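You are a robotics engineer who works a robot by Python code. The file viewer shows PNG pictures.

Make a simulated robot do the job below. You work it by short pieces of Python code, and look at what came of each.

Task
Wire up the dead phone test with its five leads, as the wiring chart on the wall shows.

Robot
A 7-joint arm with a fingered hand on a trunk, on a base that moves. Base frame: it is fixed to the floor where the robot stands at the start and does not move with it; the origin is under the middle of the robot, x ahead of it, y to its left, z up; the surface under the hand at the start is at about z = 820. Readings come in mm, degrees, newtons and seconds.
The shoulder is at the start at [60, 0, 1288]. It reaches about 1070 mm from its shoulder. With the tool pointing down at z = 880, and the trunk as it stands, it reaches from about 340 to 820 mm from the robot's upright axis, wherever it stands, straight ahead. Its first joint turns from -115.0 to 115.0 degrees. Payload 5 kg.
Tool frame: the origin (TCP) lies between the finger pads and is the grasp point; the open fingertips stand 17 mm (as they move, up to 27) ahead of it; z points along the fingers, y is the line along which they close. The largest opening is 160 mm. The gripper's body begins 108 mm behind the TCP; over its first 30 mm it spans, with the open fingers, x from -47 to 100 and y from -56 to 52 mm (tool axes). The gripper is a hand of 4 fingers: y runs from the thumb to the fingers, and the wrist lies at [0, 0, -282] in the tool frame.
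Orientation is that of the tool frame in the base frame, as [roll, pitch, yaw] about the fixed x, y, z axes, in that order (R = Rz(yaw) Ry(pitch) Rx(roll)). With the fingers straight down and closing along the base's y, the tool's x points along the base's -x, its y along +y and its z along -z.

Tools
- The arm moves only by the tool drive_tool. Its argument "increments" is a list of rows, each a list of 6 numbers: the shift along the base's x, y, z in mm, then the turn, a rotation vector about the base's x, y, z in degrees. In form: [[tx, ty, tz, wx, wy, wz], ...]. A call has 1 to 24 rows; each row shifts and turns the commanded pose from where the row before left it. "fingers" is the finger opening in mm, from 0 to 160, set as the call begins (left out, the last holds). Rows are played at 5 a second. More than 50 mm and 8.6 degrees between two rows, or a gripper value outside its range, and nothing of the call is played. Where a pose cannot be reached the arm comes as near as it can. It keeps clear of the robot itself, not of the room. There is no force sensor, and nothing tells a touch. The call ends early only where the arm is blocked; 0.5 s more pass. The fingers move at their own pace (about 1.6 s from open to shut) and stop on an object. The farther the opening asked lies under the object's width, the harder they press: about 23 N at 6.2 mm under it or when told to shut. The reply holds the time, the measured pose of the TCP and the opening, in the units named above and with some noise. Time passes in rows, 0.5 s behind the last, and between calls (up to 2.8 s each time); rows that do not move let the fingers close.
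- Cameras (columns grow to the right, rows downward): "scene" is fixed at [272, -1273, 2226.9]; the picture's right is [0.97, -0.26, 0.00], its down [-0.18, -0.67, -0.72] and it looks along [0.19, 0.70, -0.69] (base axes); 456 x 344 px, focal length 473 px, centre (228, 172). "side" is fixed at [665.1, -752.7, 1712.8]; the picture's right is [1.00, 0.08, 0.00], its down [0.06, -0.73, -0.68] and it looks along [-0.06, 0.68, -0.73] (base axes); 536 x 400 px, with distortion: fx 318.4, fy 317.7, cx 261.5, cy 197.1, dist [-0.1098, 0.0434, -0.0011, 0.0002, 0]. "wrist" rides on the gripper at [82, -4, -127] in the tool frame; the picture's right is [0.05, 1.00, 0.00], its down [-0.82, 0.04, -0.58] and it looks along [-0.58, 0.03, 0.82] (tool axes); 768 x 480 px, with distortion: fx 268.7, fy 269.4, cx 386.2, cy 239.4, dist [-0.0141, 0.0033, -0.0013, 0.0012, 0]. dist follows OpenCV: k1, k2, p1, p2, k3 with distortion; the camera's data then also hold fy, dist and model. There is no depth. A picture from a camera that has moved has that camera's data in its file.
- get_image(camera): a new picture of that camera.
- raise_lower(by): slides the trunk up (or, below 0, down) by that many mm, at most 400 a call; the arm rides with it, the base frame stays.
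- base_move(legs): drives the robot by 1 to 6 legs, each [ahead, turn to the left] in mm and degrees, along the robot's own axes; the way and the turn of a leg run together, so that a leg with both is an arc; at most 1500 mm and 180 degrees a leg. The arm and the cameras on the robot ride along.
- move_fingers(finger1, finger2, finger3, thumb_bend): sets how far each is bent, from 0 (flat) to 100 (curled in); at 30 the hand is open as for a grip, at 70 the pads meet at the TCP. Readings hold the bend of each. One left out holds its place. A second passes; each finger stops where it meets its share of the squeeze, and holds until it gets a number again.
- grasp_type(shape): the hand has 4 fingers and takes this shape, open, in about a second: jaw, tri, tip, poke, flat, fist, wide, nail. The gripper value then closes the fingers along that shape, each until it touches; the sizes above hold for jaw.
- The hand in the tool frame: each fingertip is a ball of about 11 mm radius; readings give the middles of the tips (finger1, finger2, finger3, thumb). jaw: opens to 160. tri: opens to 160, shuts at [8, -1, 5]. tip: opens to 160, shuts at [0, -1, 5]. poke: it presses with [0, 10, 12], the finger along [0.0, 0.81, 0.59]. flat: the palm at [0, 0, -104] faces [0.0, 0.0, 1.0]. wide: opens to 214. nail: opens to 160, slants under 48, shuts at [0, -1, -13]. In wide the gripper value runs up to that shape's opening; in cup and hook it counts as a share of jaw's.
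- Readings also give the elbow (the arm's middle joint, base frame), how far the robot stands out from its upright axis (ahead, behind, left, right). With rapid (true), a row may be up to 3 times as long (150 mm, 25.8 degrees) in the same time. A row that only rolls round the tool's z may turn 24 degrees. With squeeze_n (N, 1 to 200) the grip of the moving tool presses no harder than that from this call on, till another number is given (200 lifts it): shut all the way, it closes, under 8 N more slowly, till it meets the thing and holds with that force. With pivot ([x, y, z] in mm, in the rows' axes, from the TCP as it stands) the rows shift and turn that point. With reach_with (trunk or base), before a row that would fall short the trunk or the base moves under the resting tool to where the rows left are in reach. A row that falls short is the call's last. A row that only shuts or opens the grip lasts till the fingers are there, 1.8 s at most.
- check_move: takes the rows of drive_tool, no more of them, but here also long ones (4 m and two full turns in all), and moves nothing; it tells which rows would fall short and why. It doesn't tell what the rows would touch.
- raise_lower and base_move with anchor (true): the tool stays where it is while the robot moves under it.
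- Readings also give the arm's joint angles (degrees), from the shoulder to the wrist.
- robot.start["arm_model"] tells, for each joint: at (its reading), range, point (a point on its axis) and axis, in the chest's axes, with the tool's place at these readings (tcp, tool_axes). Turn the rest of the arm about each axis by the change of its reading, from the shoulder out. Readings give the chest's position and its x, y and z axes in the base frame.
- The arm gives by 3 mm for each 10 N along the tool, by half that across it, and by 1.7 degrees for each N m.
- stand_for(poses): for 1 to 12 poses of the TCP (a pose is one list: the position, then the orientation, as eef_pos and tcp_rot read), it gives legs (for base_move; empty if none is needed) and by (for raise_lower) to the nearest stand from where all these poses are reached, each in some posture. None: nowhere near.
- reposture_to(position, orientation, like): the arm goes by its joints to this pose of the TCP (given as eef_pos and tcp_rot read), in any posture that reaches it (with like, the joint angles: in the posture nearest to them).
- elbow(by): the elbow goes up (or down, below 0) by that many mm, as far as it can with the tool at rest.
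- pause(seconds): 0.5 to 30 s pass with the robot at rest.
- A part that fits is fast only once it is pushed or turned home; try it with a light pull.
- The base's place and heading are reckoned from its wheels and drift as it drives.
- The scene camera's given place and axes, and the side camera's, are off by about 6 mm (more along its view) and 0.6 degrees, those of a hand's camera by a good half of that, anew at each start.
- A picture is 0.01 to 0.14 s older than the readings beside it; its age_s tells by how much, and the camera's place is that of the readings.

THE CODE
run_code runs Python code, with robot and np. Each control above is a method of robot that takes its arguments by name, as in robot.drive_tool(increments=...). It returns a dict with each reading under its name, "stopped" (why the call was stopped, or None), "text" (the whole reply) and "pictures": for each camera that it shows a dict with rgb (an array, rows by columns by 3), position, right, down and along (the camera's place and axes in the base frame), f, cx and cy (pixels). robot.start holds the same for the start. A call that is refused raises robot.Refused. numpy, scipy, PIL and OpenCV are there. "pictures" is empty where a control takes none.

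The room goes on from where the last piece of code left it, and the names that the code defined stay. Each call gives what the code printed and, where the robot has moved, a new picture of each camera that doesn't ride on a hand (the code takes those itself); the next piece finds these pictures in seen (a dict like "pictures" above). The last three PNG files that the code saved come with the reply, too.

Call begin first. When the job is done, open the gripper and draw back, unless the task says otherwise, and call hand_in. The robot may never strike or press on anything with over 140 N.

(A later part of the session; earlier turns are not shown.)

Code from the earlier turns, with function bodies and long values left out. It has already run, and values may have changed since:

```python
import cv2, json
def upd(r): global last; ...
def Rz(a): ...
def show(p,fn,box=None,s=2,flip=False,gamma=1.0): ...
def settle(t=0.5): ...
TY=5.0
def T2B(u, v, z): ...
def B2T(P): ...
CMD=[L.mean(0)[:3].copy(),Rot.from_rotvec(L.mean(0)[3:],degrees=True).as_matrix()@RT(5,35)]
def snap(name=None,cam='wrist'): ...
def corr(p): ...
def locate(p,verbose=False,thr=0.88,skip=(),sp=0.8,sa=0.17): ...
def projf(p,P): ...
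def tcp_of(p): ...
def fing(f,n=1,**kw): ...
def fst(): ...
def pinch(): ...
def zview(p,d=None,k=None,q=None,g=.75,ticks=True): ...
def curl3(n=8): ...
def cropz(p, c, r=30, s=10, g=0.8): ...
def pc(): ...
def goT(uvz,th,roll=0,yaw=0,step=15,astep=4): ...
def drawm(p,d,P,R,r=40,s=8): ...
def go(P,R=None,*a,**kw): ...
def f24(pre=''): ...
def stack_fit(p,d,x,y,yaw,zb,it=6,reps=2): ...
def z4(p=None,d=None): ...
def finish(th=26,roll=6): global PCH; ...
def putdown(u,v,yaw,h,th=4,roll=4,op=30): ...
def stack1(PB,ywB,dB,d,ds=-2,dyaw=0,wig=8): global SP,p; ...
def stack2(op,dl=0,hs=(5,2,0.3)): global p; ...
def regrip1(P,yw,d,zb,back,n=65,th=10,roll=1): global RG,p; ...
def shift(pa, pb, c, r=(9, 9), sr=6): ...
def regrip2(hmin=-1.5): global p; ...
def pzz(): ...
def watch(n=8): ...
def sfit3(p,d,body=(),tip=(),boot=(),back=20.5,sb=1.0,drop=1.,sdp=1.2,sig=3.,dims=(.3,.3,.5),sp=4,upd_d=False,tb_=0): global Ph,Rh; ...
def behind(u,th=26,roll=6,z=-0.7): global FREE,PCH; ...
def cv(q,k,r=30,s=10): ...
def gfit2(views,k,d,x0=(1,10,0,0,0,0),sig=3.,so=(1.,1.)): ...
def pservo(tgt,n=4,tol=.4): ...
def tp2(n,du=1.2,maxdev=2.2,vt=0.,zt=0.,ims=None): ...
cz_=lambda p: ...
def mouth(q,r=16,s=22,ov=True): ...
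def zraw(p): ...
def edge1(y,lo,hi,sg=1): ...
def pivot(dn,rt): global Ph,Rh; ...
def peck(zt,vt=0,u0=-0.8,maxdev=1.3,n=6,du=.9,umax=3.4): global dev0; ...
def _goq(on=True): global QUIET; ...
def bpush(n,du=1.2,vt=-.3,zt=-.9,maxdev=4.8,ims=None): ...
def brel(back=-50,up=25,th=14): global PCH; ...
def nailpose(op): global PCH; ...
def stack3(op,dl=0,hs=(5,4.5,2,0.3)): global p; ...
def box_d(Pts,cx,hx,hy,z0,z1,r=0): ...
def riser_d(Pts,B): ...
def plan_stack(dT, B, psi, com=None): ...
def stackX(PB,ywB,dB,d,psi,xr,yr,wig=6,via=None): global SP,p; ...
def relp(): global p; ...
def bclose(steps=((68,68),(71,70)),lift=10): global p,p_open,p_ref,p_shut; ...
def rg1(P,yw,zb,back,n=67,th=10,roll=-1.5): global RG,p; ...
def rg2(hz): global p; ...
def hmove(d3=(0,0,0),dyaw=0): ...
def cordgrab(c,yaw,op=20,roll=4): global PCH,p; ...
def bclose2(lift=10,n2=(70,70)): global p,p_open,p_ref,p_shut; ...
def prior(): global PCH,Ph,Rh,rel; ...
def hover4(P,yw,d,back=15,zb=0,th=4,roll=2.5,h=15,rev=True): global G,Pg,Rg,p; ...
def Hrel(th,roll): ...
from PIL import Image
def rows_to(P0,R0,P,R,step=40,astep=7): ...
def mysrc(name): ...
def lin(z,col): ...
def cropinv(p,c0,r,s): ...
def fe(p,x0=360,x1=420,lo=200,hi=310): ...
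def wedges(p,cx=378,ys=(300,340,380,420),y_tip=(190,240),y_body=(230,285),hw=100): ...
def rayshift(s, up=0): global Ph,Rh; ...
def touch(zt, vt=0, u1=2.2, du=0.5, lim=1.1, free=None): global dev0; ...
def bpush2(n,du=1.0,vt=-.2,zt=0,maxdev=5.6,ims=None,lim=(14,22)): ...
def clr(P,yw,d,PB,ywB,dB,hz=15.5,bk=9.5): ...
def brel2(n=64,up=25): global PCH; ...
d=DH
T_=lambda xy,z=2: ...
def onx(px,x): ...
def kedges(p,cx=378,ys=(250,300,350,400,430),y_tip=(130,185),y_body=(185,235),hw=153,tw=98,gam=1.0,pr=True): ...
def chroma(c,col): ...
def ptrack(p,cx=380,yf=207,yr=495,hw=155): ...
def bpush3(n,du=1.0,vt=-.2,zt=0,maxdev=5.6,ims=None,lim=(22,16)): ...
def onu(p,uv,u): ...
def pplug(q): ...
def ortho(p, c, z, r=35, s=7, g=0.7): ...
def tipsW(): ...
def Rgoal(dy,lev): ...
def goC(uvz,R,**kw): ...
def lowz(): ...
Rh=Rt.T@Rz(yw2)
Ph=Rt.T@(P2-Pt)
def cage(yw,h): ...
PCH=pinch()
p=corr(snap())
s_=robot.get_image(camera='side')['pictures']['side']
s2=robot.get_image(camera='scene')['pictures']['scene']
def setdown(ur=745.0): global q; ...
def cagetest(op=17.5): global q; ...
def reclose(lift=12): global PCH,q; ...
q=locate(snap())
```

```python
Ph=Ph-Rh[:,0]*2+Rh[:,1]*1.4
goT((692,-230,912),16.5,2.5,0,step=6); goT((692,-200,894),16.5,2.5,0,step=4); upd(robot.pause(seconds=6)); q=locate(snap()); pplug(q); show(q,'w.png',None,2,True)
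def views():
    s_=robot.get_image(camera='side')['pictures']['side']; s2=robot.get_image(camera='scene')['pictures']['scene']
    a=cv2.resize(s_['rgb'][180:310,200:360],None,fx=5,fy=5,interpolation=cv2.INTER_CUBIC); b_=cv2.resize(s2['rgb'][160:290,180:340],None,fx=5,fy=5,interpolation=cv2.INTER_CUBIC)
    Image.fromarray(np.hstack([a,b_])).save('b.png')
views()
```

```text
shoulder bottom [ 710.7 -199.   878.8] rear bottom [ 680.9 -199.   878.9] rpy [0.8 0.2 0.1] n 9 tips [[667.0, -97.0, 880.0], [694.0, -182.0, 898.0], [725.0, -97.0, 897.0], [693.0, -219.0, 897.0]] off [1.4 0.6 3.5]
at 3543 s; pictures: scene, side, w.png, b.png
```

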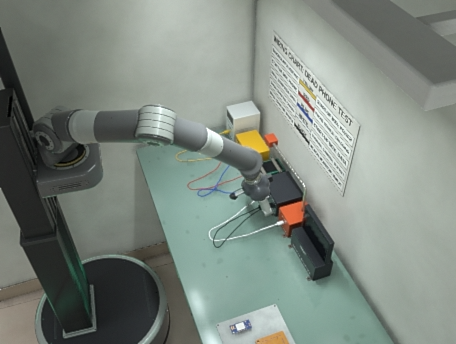

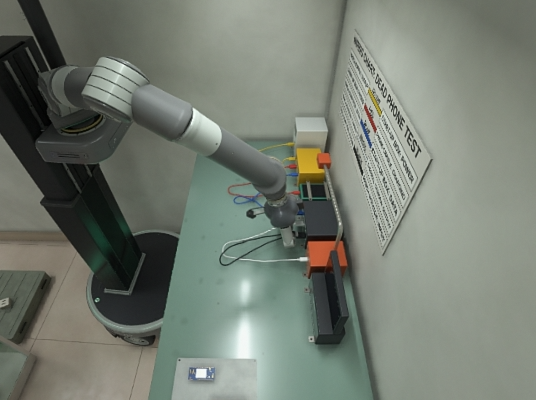

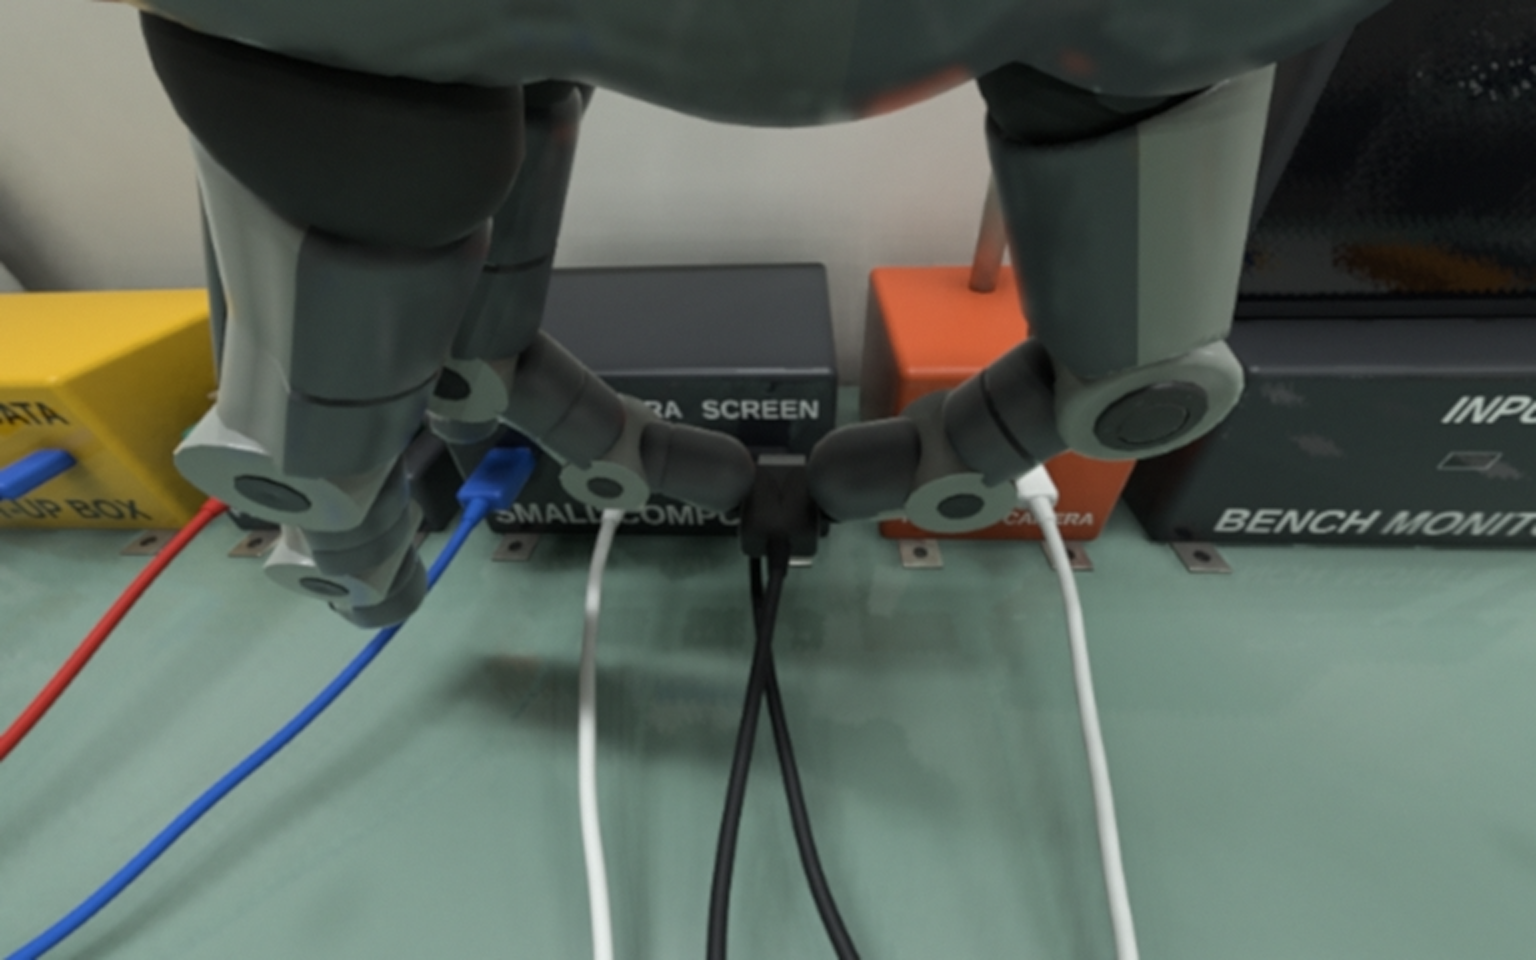

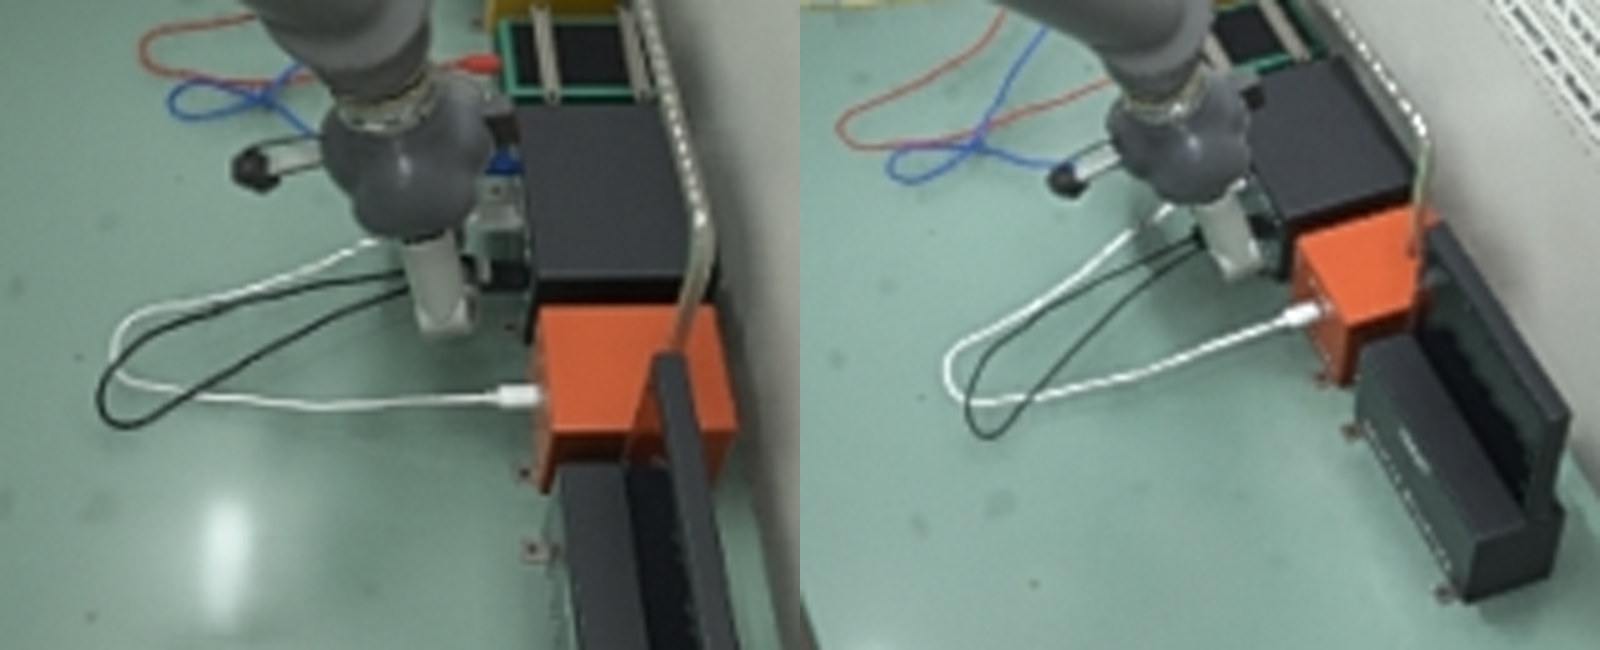

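```python
goT((698,-215,928),16.5,2.5,0,step=5); goT((762,-250,930),16.5,2.5,0,step=5); goT((760,-295,928),16.5,2.5,0,step=4); goT((755.5,-295,922),16.7,2,0,step=2); upd(robot.pause(seconds=2)); q=locate(snap()); pplug(q); show(q,'w.png',None,2,True); views()
```

```text
shoulder bottom [ 775.4 -296.1  905.1] rear bottom [ 745.6 -296.2  905.1] rpy [ 0.2 -0.   0.1] n 16 tips [[732.0, -194.0, 905.0], [759.0, -278.0, 922.0], [790.0, -195.0, 922.0], [758.0, -316.0, 923.0]] off [ 2.5 -1.3  1.8]
at 3555 s; pictures: scene, side, w.png, b.png
```

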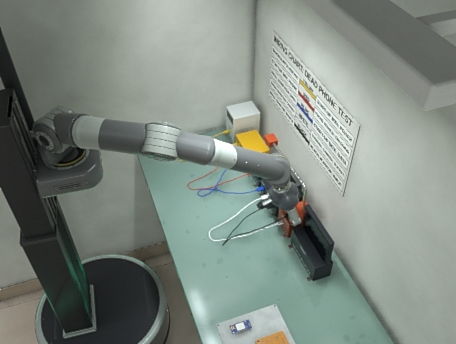

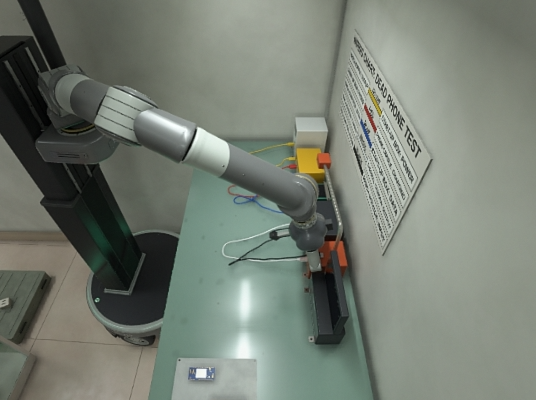

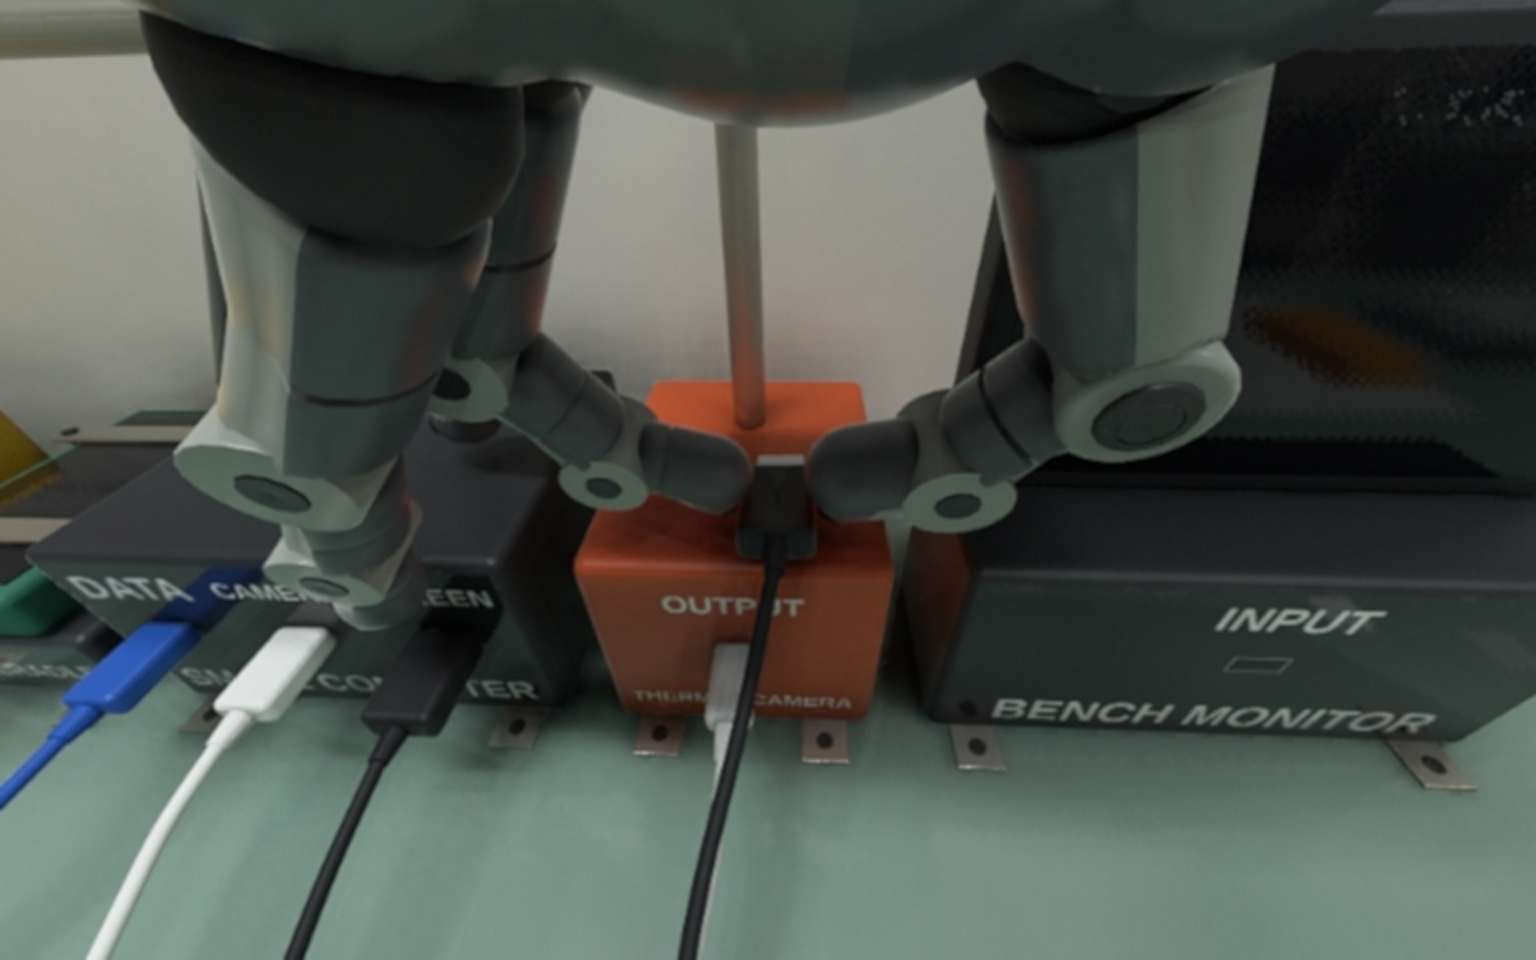

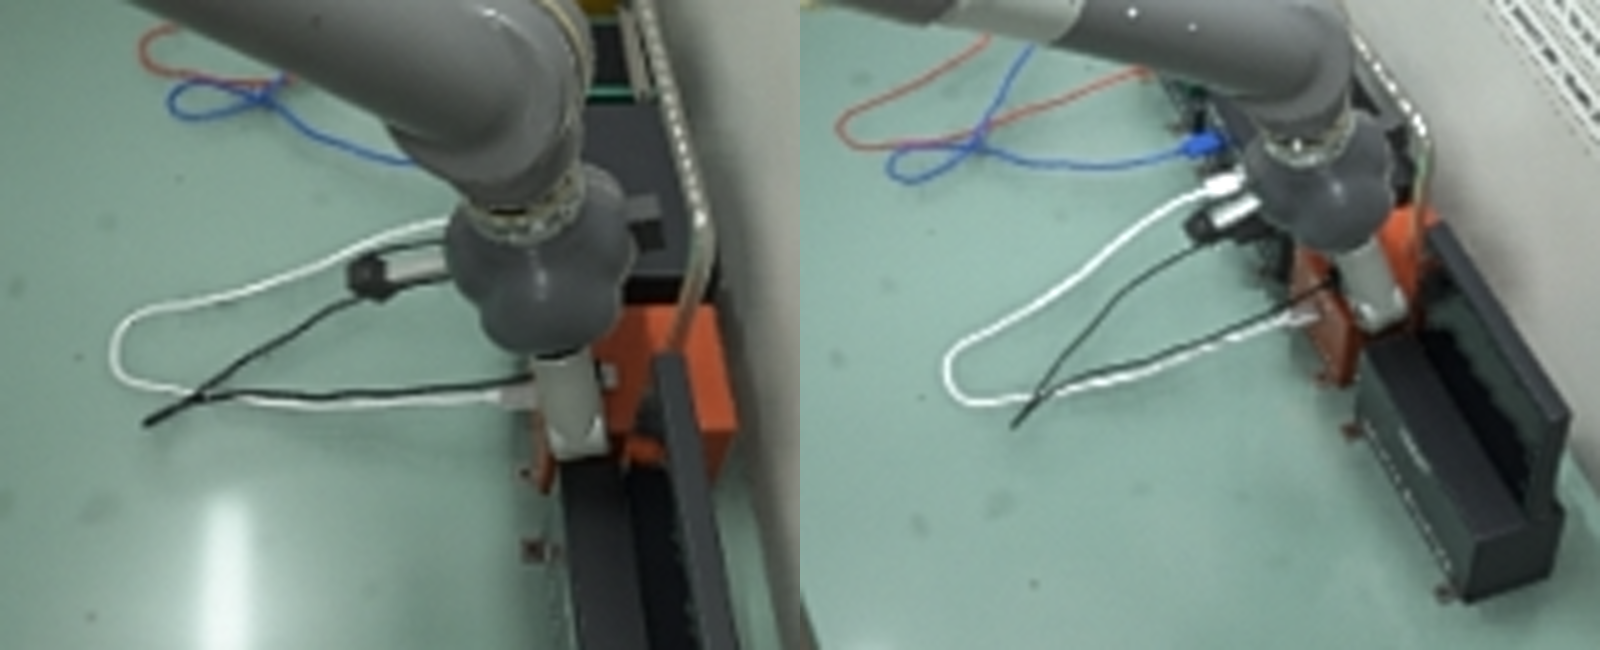

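```python
goT((754,-295,932),16.5,2.5,0,step=4); goT((754,-200,932),16.5,2.5,0,step=6); goT((756,-125,930),16.5,2.5,0,step=6); goT((755,-135,923),16.7,2,0,step=3); upd(robot.pause(seconds=2)); q=locate(snap()); pplug(q); show(q,'w.png',None,2,True); views()
Image.fromarray(zview(q,d,g=.5)).save('a.png')
```

```text
shoulder bottom [ 776.7 -135.5  905.7] rear bottom [ 746.9 -135.5  905.7] rpy [0.3 0.  0.1] n 14 tips [[733.0, -34.0, 905.0], [759.0, -118.0, 924.0], [791.0, -34.0, 922.0], [759.0, -155.0, 925.0]] off [ 4.3 -0.7  1.4]
at 3566 s; pictures: scene, side, w.png, b.png, a.png
```

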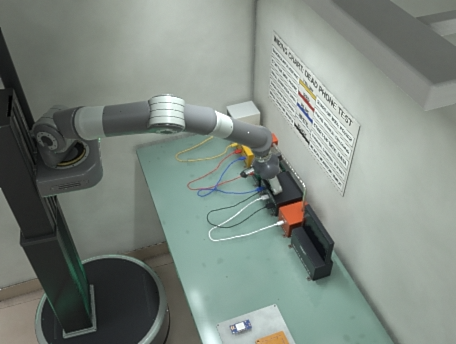

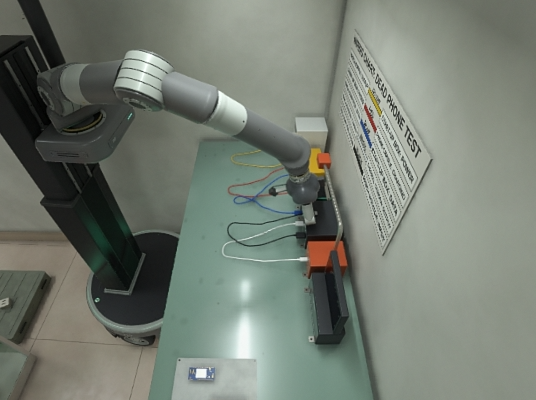

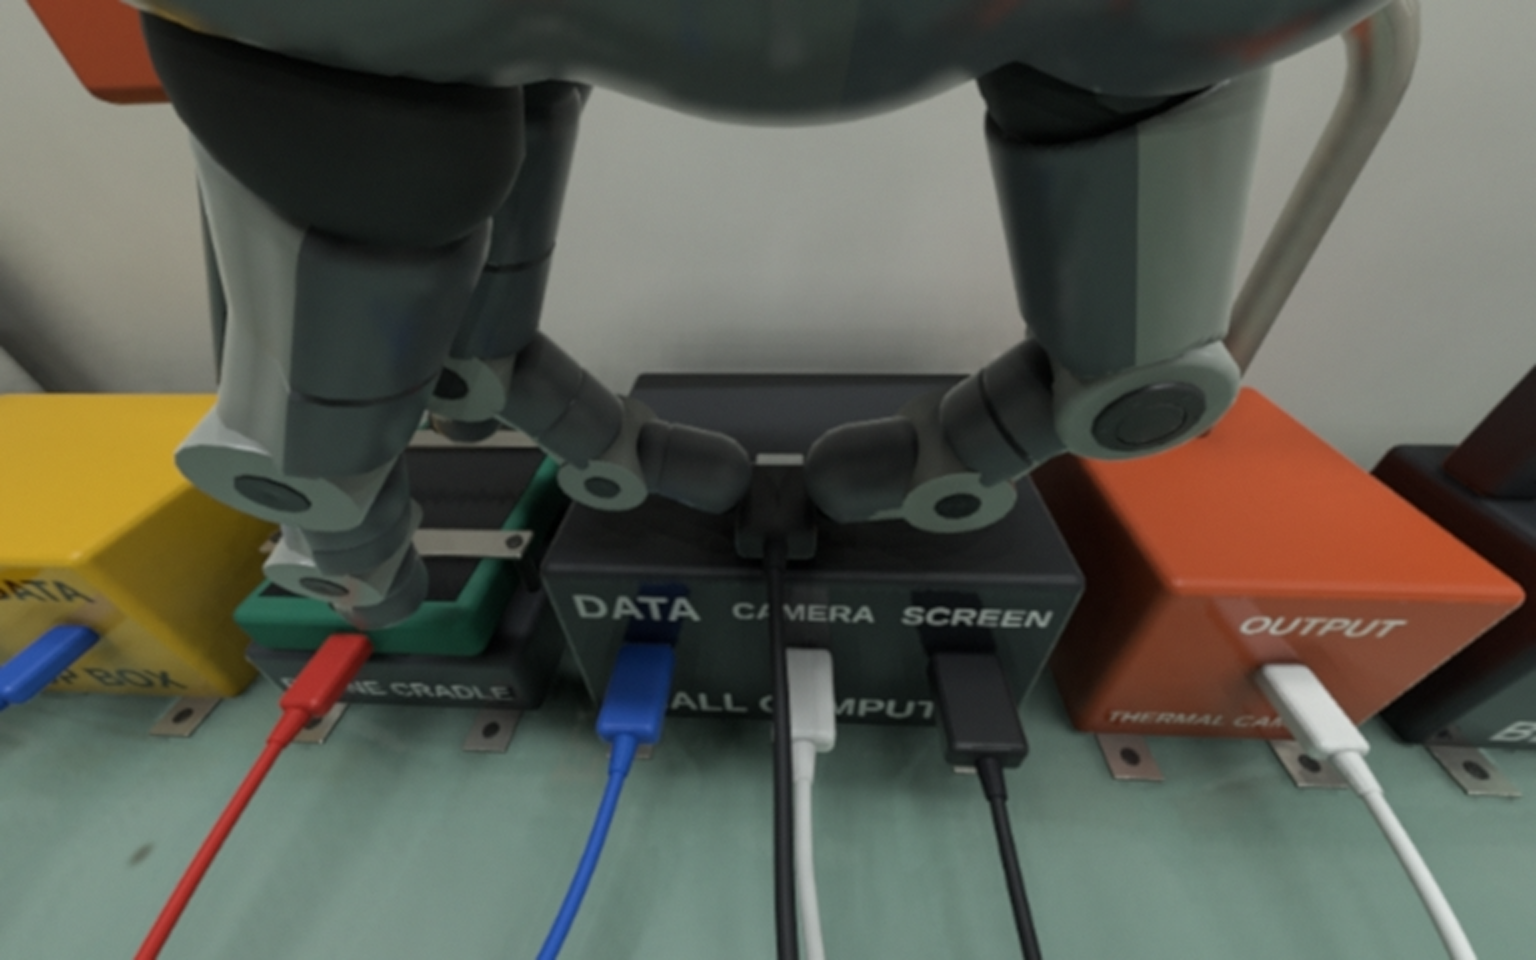

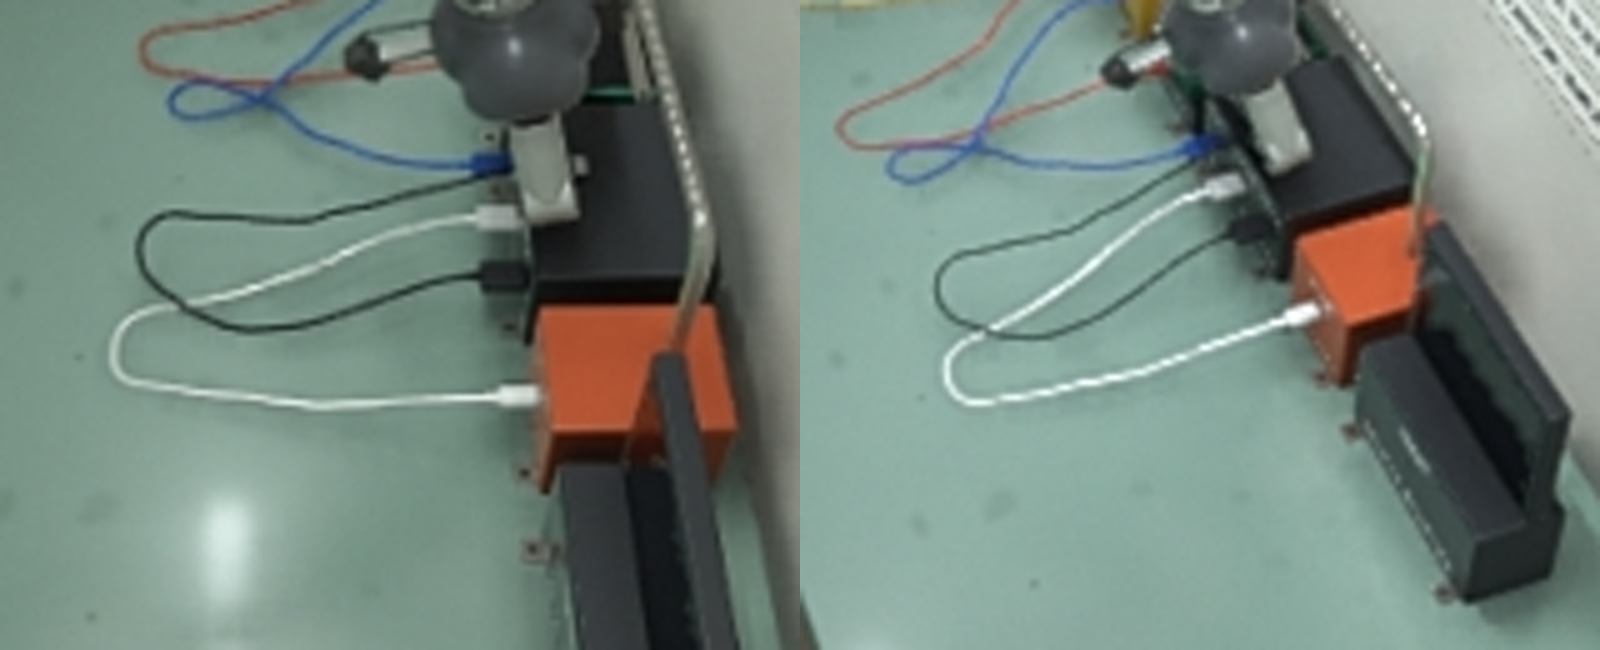

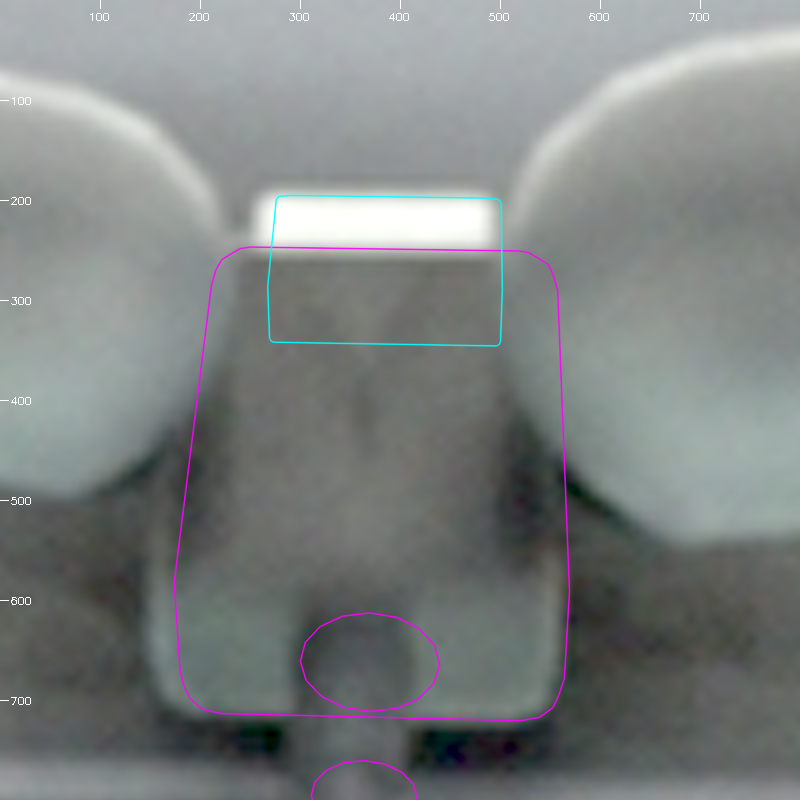

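```python
setdown(745.2); cagetest()
```

```text
shoulder bottom [ 776.7 -135.5  905.7] rear bottom [ 746.9 -135.5  905.7] rpy [0.3 0.  0.1] n 14 tips [[733.0, -34.0, 905.0], [759.0, -118.0, 924.0], [791.0, -34.0, 922.0], [759.0, -155.0, 925.0]] off [ 4.3 -0.7  1.4]
shoulder bottom [ 774.5 -134.9  903.5] rear bottom [ 744.7 -135.   903.5] rpy [0.2 0.  0.1] n 15 tips [[731.0, -33.0, 903.0], [757.0, -118.0, 922.0], [789.0, -34.0, 920.0], [757.0, -154.0, 923.0]] off [ 3.6 -0.1  2.4]
shoulder bottom [ 774.6 -135.   901.7] rear bottom [ 744.8 -135.1  901.7] rpy [0.3 0.  0.1] n 15 tips [[731.0, -33.0, 901.0], [757.0, -118.0, 920.0], [789.0, -34.0, 918.0], [757.0, -154.0, 921.0]] off [ 3.2 -0.2  1.7]
shoulder bottom [ 775.5 -135.6  901.4] rear bottom [ 745.7 -135.6  901.4] rpy [0.3 0.  0.1] n 15 tips [[732.0, -34.0, 901.0], [758.0, -118.0, 920.0], [790.0, -34.0, 918.0], [758.0, -155.0, 920.0]] off [ 3.7 -0.8  1.8]
  z [770.3, -67.3, 907.2] w 17.3 [1.0, 71.0, 1.0, 56.0] [[29.6, 124.9, -14.9], [-0.2, 18.8, -11.9], [-30.1, 125.6, -14.6], [0.3, -21.0, -14.0]]
at 3575 s; pictures: scene, side, a.png
```

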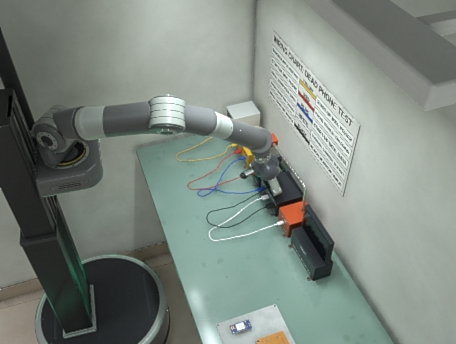

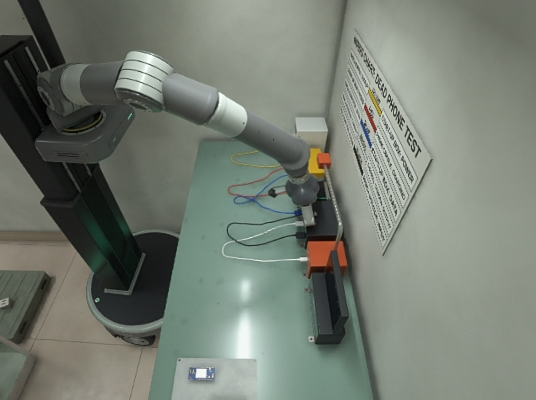

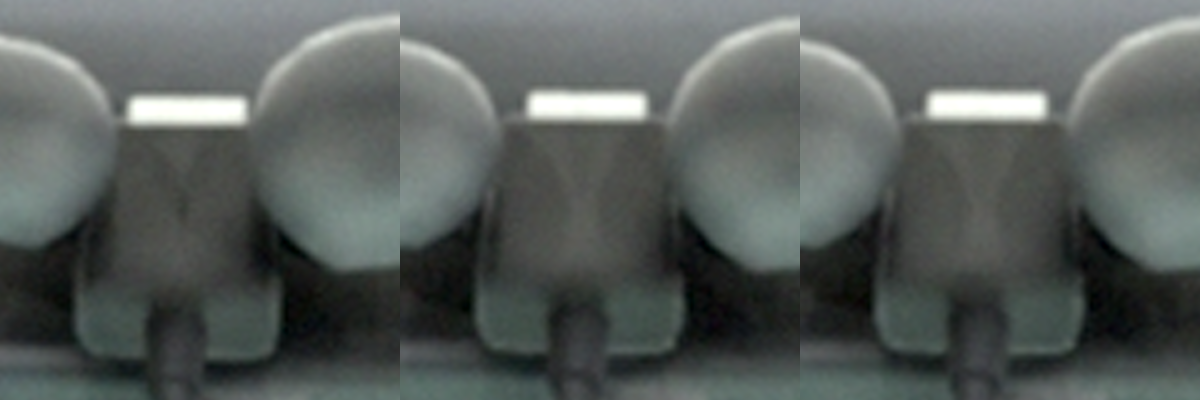

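```python
fing(4,n=1,squeeze_n=5); settle(); go(CMD[0]+[0,0,2.5],CMD[1],step=.8); settle(); go(CMD[0]+T2B(-2.6,0,0),CMD[1],step=1); settle()
Ph=Ph+Rh[:,0]*.4+Rh[:,1]*.6
q=locate(snap()); Image.fromarray(zview(q,d,g=.5)).save('b.png')
setdown(743.6); cagetest()
```

```text
shoulder bottom [ 773.4 -134.6  903.2] rear bottom [ 743.6 -134.7  903.2] rpy [0.2 0.  0.1] n 15 tips [[731.0, -34.0, 903.0], [756.0, -117.0, 920.0], [787.0, -35.0, 921.0], [756.0, -155.0, 922.0]] off [ 3.8 -0.4  1.1]
shoulder bottom [ 773.3 -134.6  903.1] rear bottom [ 743.5 -134.7  903.2] rpy [0.3 0.  0.1] n 15 tips [[729.0, -33.0, 903.0], [756.0, -117.0, 920.0], [787.0, -32.0, 921.0], [756.0, -153.0, 922.0]] off [ 3.8 -0.4  1.8]
shoulder bottom [ 773.5 -134.6  902.2] rear bottom [ 743.7 -134.6  902.3] rpy [0.3 0.1 0.1] n 15 tips [[728.0, -25.0, 909.0], [756.0, -117.0, 919.0], [786.0, -24.0, 924.0], [756.0, -153.0, 921.0]] off [ 3.8 -0.4  2.1]
shoulder bottom [ 773.5 -134.6  901.8] rear bottom [ 743.7 -134.7  901.8] rpy [0.3 0.  0.1] n 15 tips [[729.0, -25.0, 908.0], [756.0, -117.0, 919.0], [786.0, -24.0, 924.0], [756.0, -153.0, 921.0]] off [ 3.9 -0.4  2.6]
shoulder bottom [ 773.5 -134.5  901.4] rear bottom [ 743.7 -134.5  901.4] rpy [0.2 0.  0.1] n 14 tips [[730.0, -32.0, 902.0], [756.0, -117.0, 918.0], [787.0, -34.0, 919.0], [756.0, -155.0, 921.0]] off [ 4.1 -0.3  2.7]
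  z [769.0, -66.4, 906.4] w 18.0 [1.0, 71.0, 1.0, 56.0] [[29.9, 125.3, -15.8], [-0.5, 19.9, -10.8], [-30.3, 123.8, -13.6], [-0.1, -22.2, -13.3]]
at 3589 s; pictures: scene, side, b.png, a.png
```

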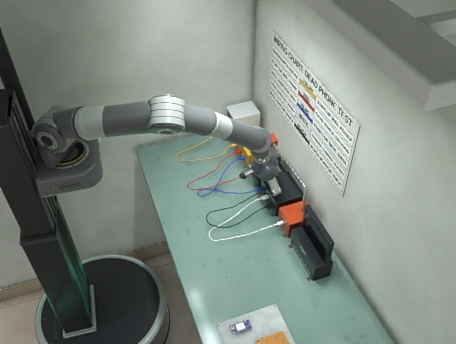

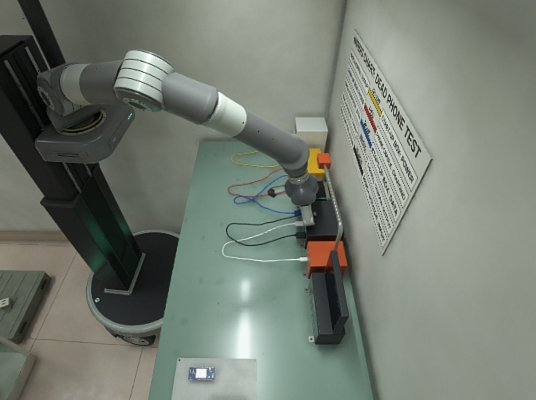

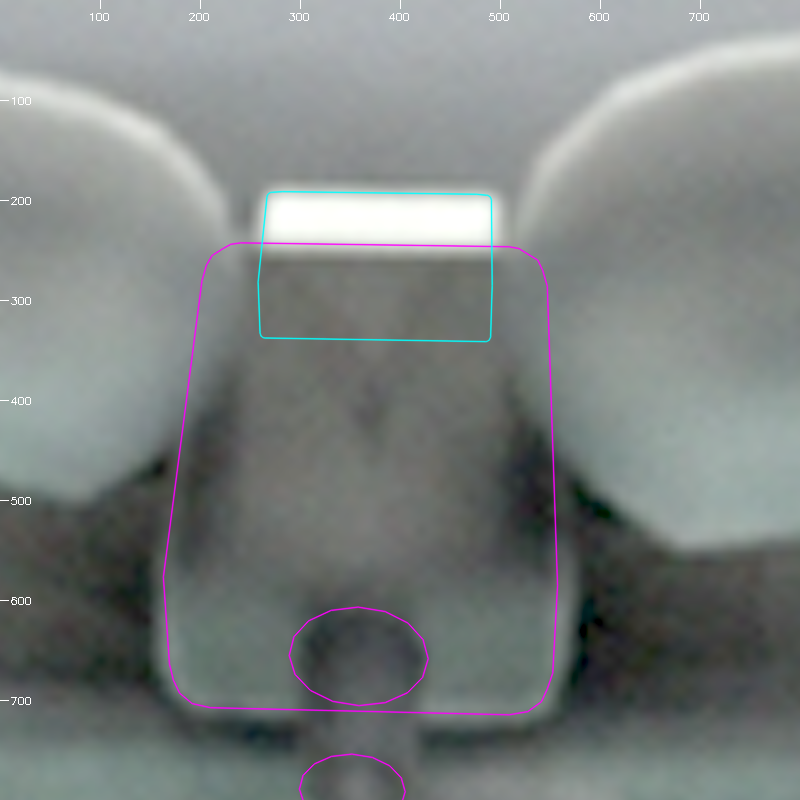

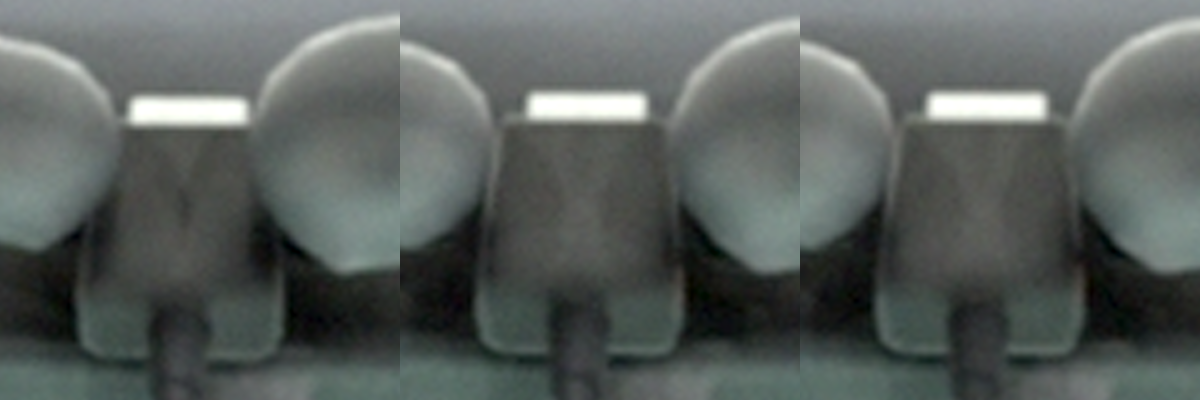

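```python
ims=[z4(q)]
def tipx(q):
    z_=zraw(q).mean(2); m=z_[150:300,200:560]; w=np.clip(m-(np.percentile(m,99)+np.median(m))/2,0,None); yy,xx=np.mgrid[:m.shape[0],:m.shape[1]]
    return np.array([(w*xx).sum(),(w*yy).sum()])/w.sum()
t0=tipx(q)
fing(22.5,n=4); settle(); q=locate(snap()); ims.append(z4(q)); dt=tipx(q)-t0; print(dt)
if abs(dt).max()<15:
    fing(29,n=4); settle(); q=locate(snap()); ims.append(z4(q)); dt=tipx(q)-t0; print(dt)
    if abs(dt).max()<20:
        go(CMD[0]+T2B(0,0,22),CMD[1],step=4); settle(); q=locate(snap()); ims.append(z4(q))
        g0=T2B(773.5,-134.5,906.4); P,yw,e=stack_fit(q,d,g0[0],g0[1],TY,80); print(np.round(B2T(P),1),yw-TY,e)
        Image.fromarray(np.hstack([drawm(q,d,P,Rz(yw),r=45,s=8),cropz(q,projf(q,P[None])[0],45,8,.5)[0]])).save('b.png')
Image.fromarray(np.hstack(ims)).save('a.png')
```

```text
[-0.25 -0.21]
[-0.65 -0.07]
[ 773.9 -134.4  906.4] 0.39706133374656094 2.345582095213006
at 3594 s; pictures: scene, side, b.png, a.png
```

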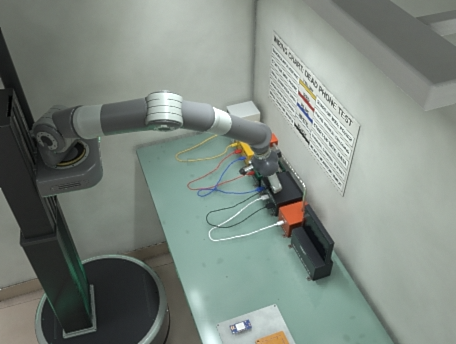

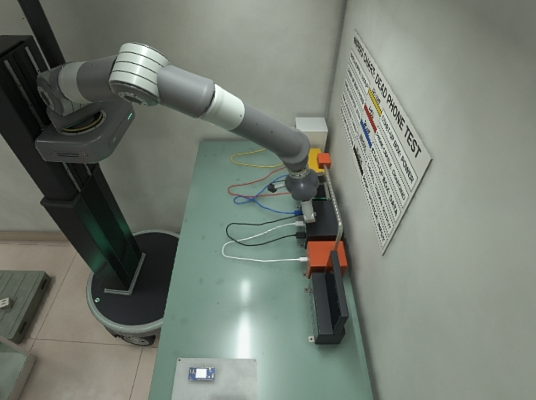

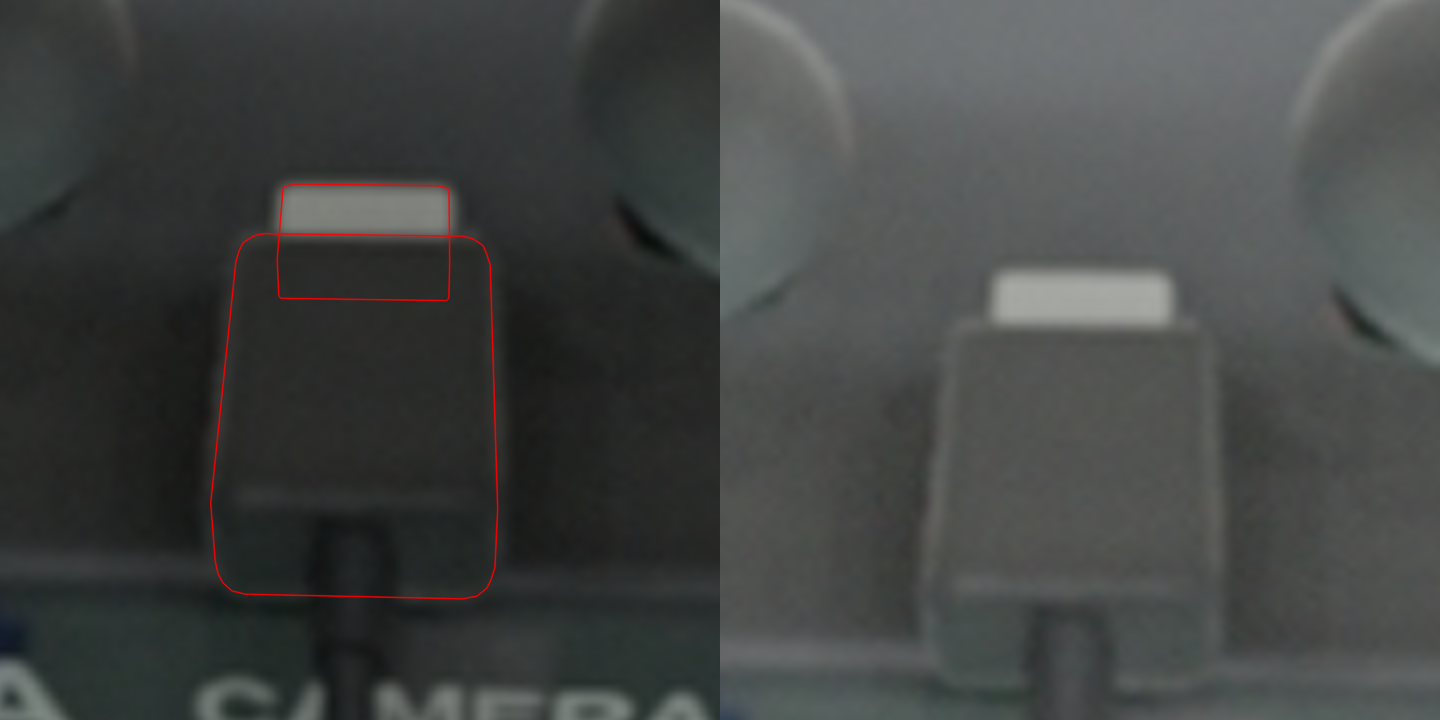

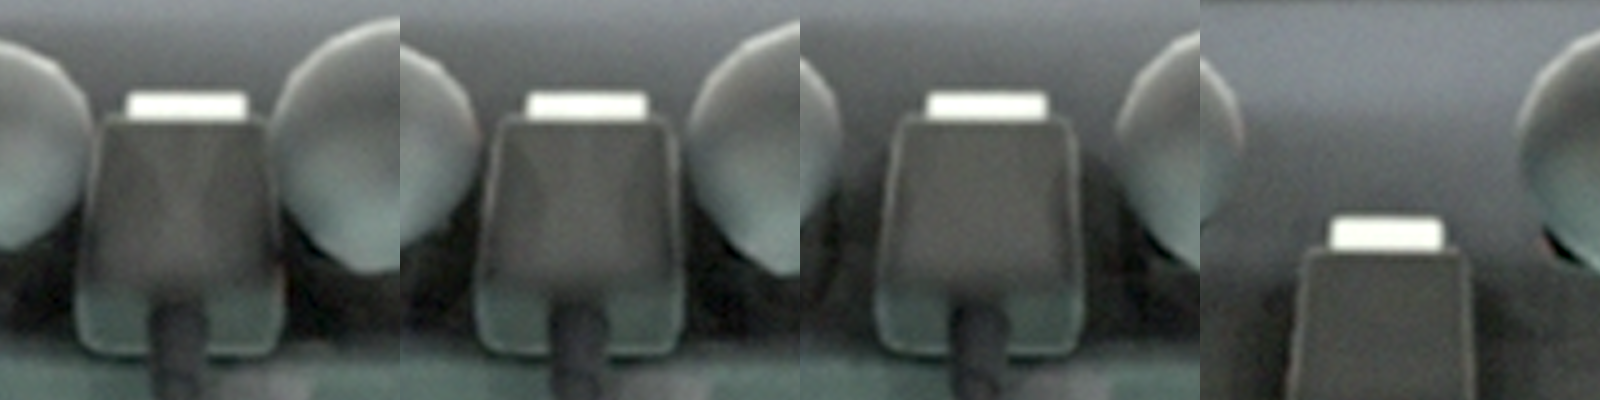

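```python
_corr=corr; corr=locate
go(CMD[0]+T2B(-25,0,15),CMD[1],step=6); ZC=np.array([378,252])
regrip1(P,yw,d,80,40.6,n=66,th=10,roll=-1.5); curl3(4); upd(robot.move_fingers(finger2=67,thumb_bend=67)); f24(); relp(); print(p['nloc'])
Image.fromarray(zview(p,g=.5)).save('a.png')
```

```text
z [743.5, -68.7, 983.0] w 137.1 [0.0, 66.0, 97.0, 66.0] [[30.8, 126.7, -17.4], [0.0, 18.9, 6.7], [-29.8, -25.9, -44.7], [0.2, -21.6, 3.5]]
Traceback (most recent call last):
  File "code16", line 9, in locate
    p=corr(p); g=gray(p); C0=np.array(p['position']);R0=Rc(p); q=p
  File "code16", line 9, in locate
    p=corr(p); g=gray(p); C0=np.array(p['position']);R0=Rc(p); q=p
  File "code16", line 9, in locate
    p=corr(p); g=gray(p); C0=np.array(p['position']);R0=Rc(p); q=p
RecursionError: maximum recursion depth exceeded
at 3612 s; pictures: scene, side
```

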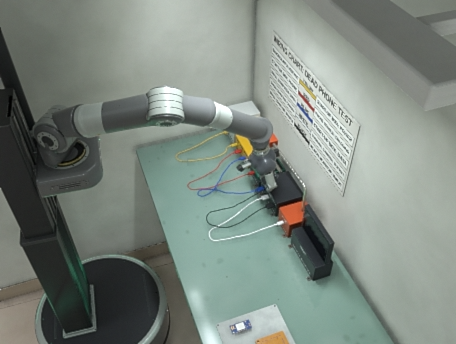

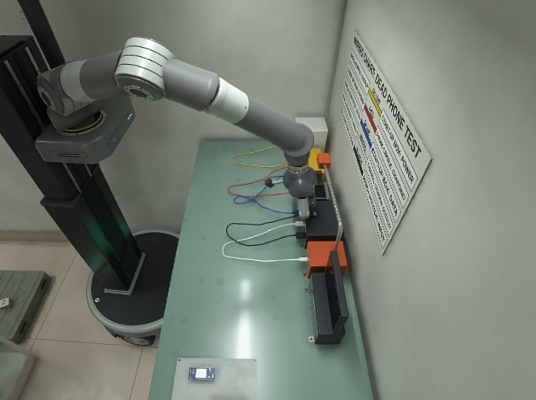

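```python
corr=_corr
curl3(4); upd(robot.move_fingers(finger2=67,thumb_bend=67)); f24()
p=locate(snap()); P2,yw2,e=stack_fit(p,d,P[0],P[1],yw,80); print(np.round(B2T(P2),1),yw2-TY,e,p['nloc'])
RG=dict(P=P2,yw=yw2,back=40.6,th=10,roll=-1.5,off=tcp_of(p)[0]-CMD[0],zb=80); print(RG['off'])
def relq():
    global p
    p=locate(snap()); Pt,Rt=tcp_of(p); r=(Rz(RG['yw']).T@(Pt+Rt@pc()-RG['P'])); print('pinch rel shoulder',r.round(1),'n',p['nloc'],'off',np.round(B2T(Pt-CMD[0]),1)); return r
relq(); Image.fromarray(np.hstack([drawm(p,d,P2,Rz(yw2),r=45,s=8),cropz(p,projf(p,P2[None])[0],45,8,.5)[0]])).save('b.png'); show(p,'w.png',None,2,True)
```

```text
curl3 1  z [746.5, -69.1, 928.5] w 137.1 [0.0, 66.0, 100.0, 66.0] [[30.8, 126.7, -17.4], [0.0, 18.9, 6.7], [-29.9, -24.6, -52.1], [0.2, -21.6, 3.5]]
 3613.6 [0.0, 67.0, 100.0, 67.0] [ 0.7 17.1  6.2] [  0.  -18.1   3.9] gap 11.3
[ 774.  -134.4  906.4] 0.3842637079181106 2.5458678424358623 14
[4.44 0.84 1.53]
pinch rel shoulder [-36.4   1.3  17.5] n 13 off [4.5 0.5 1.5]
at 3614 s; pictures: scene, side, b.png, w.png
```

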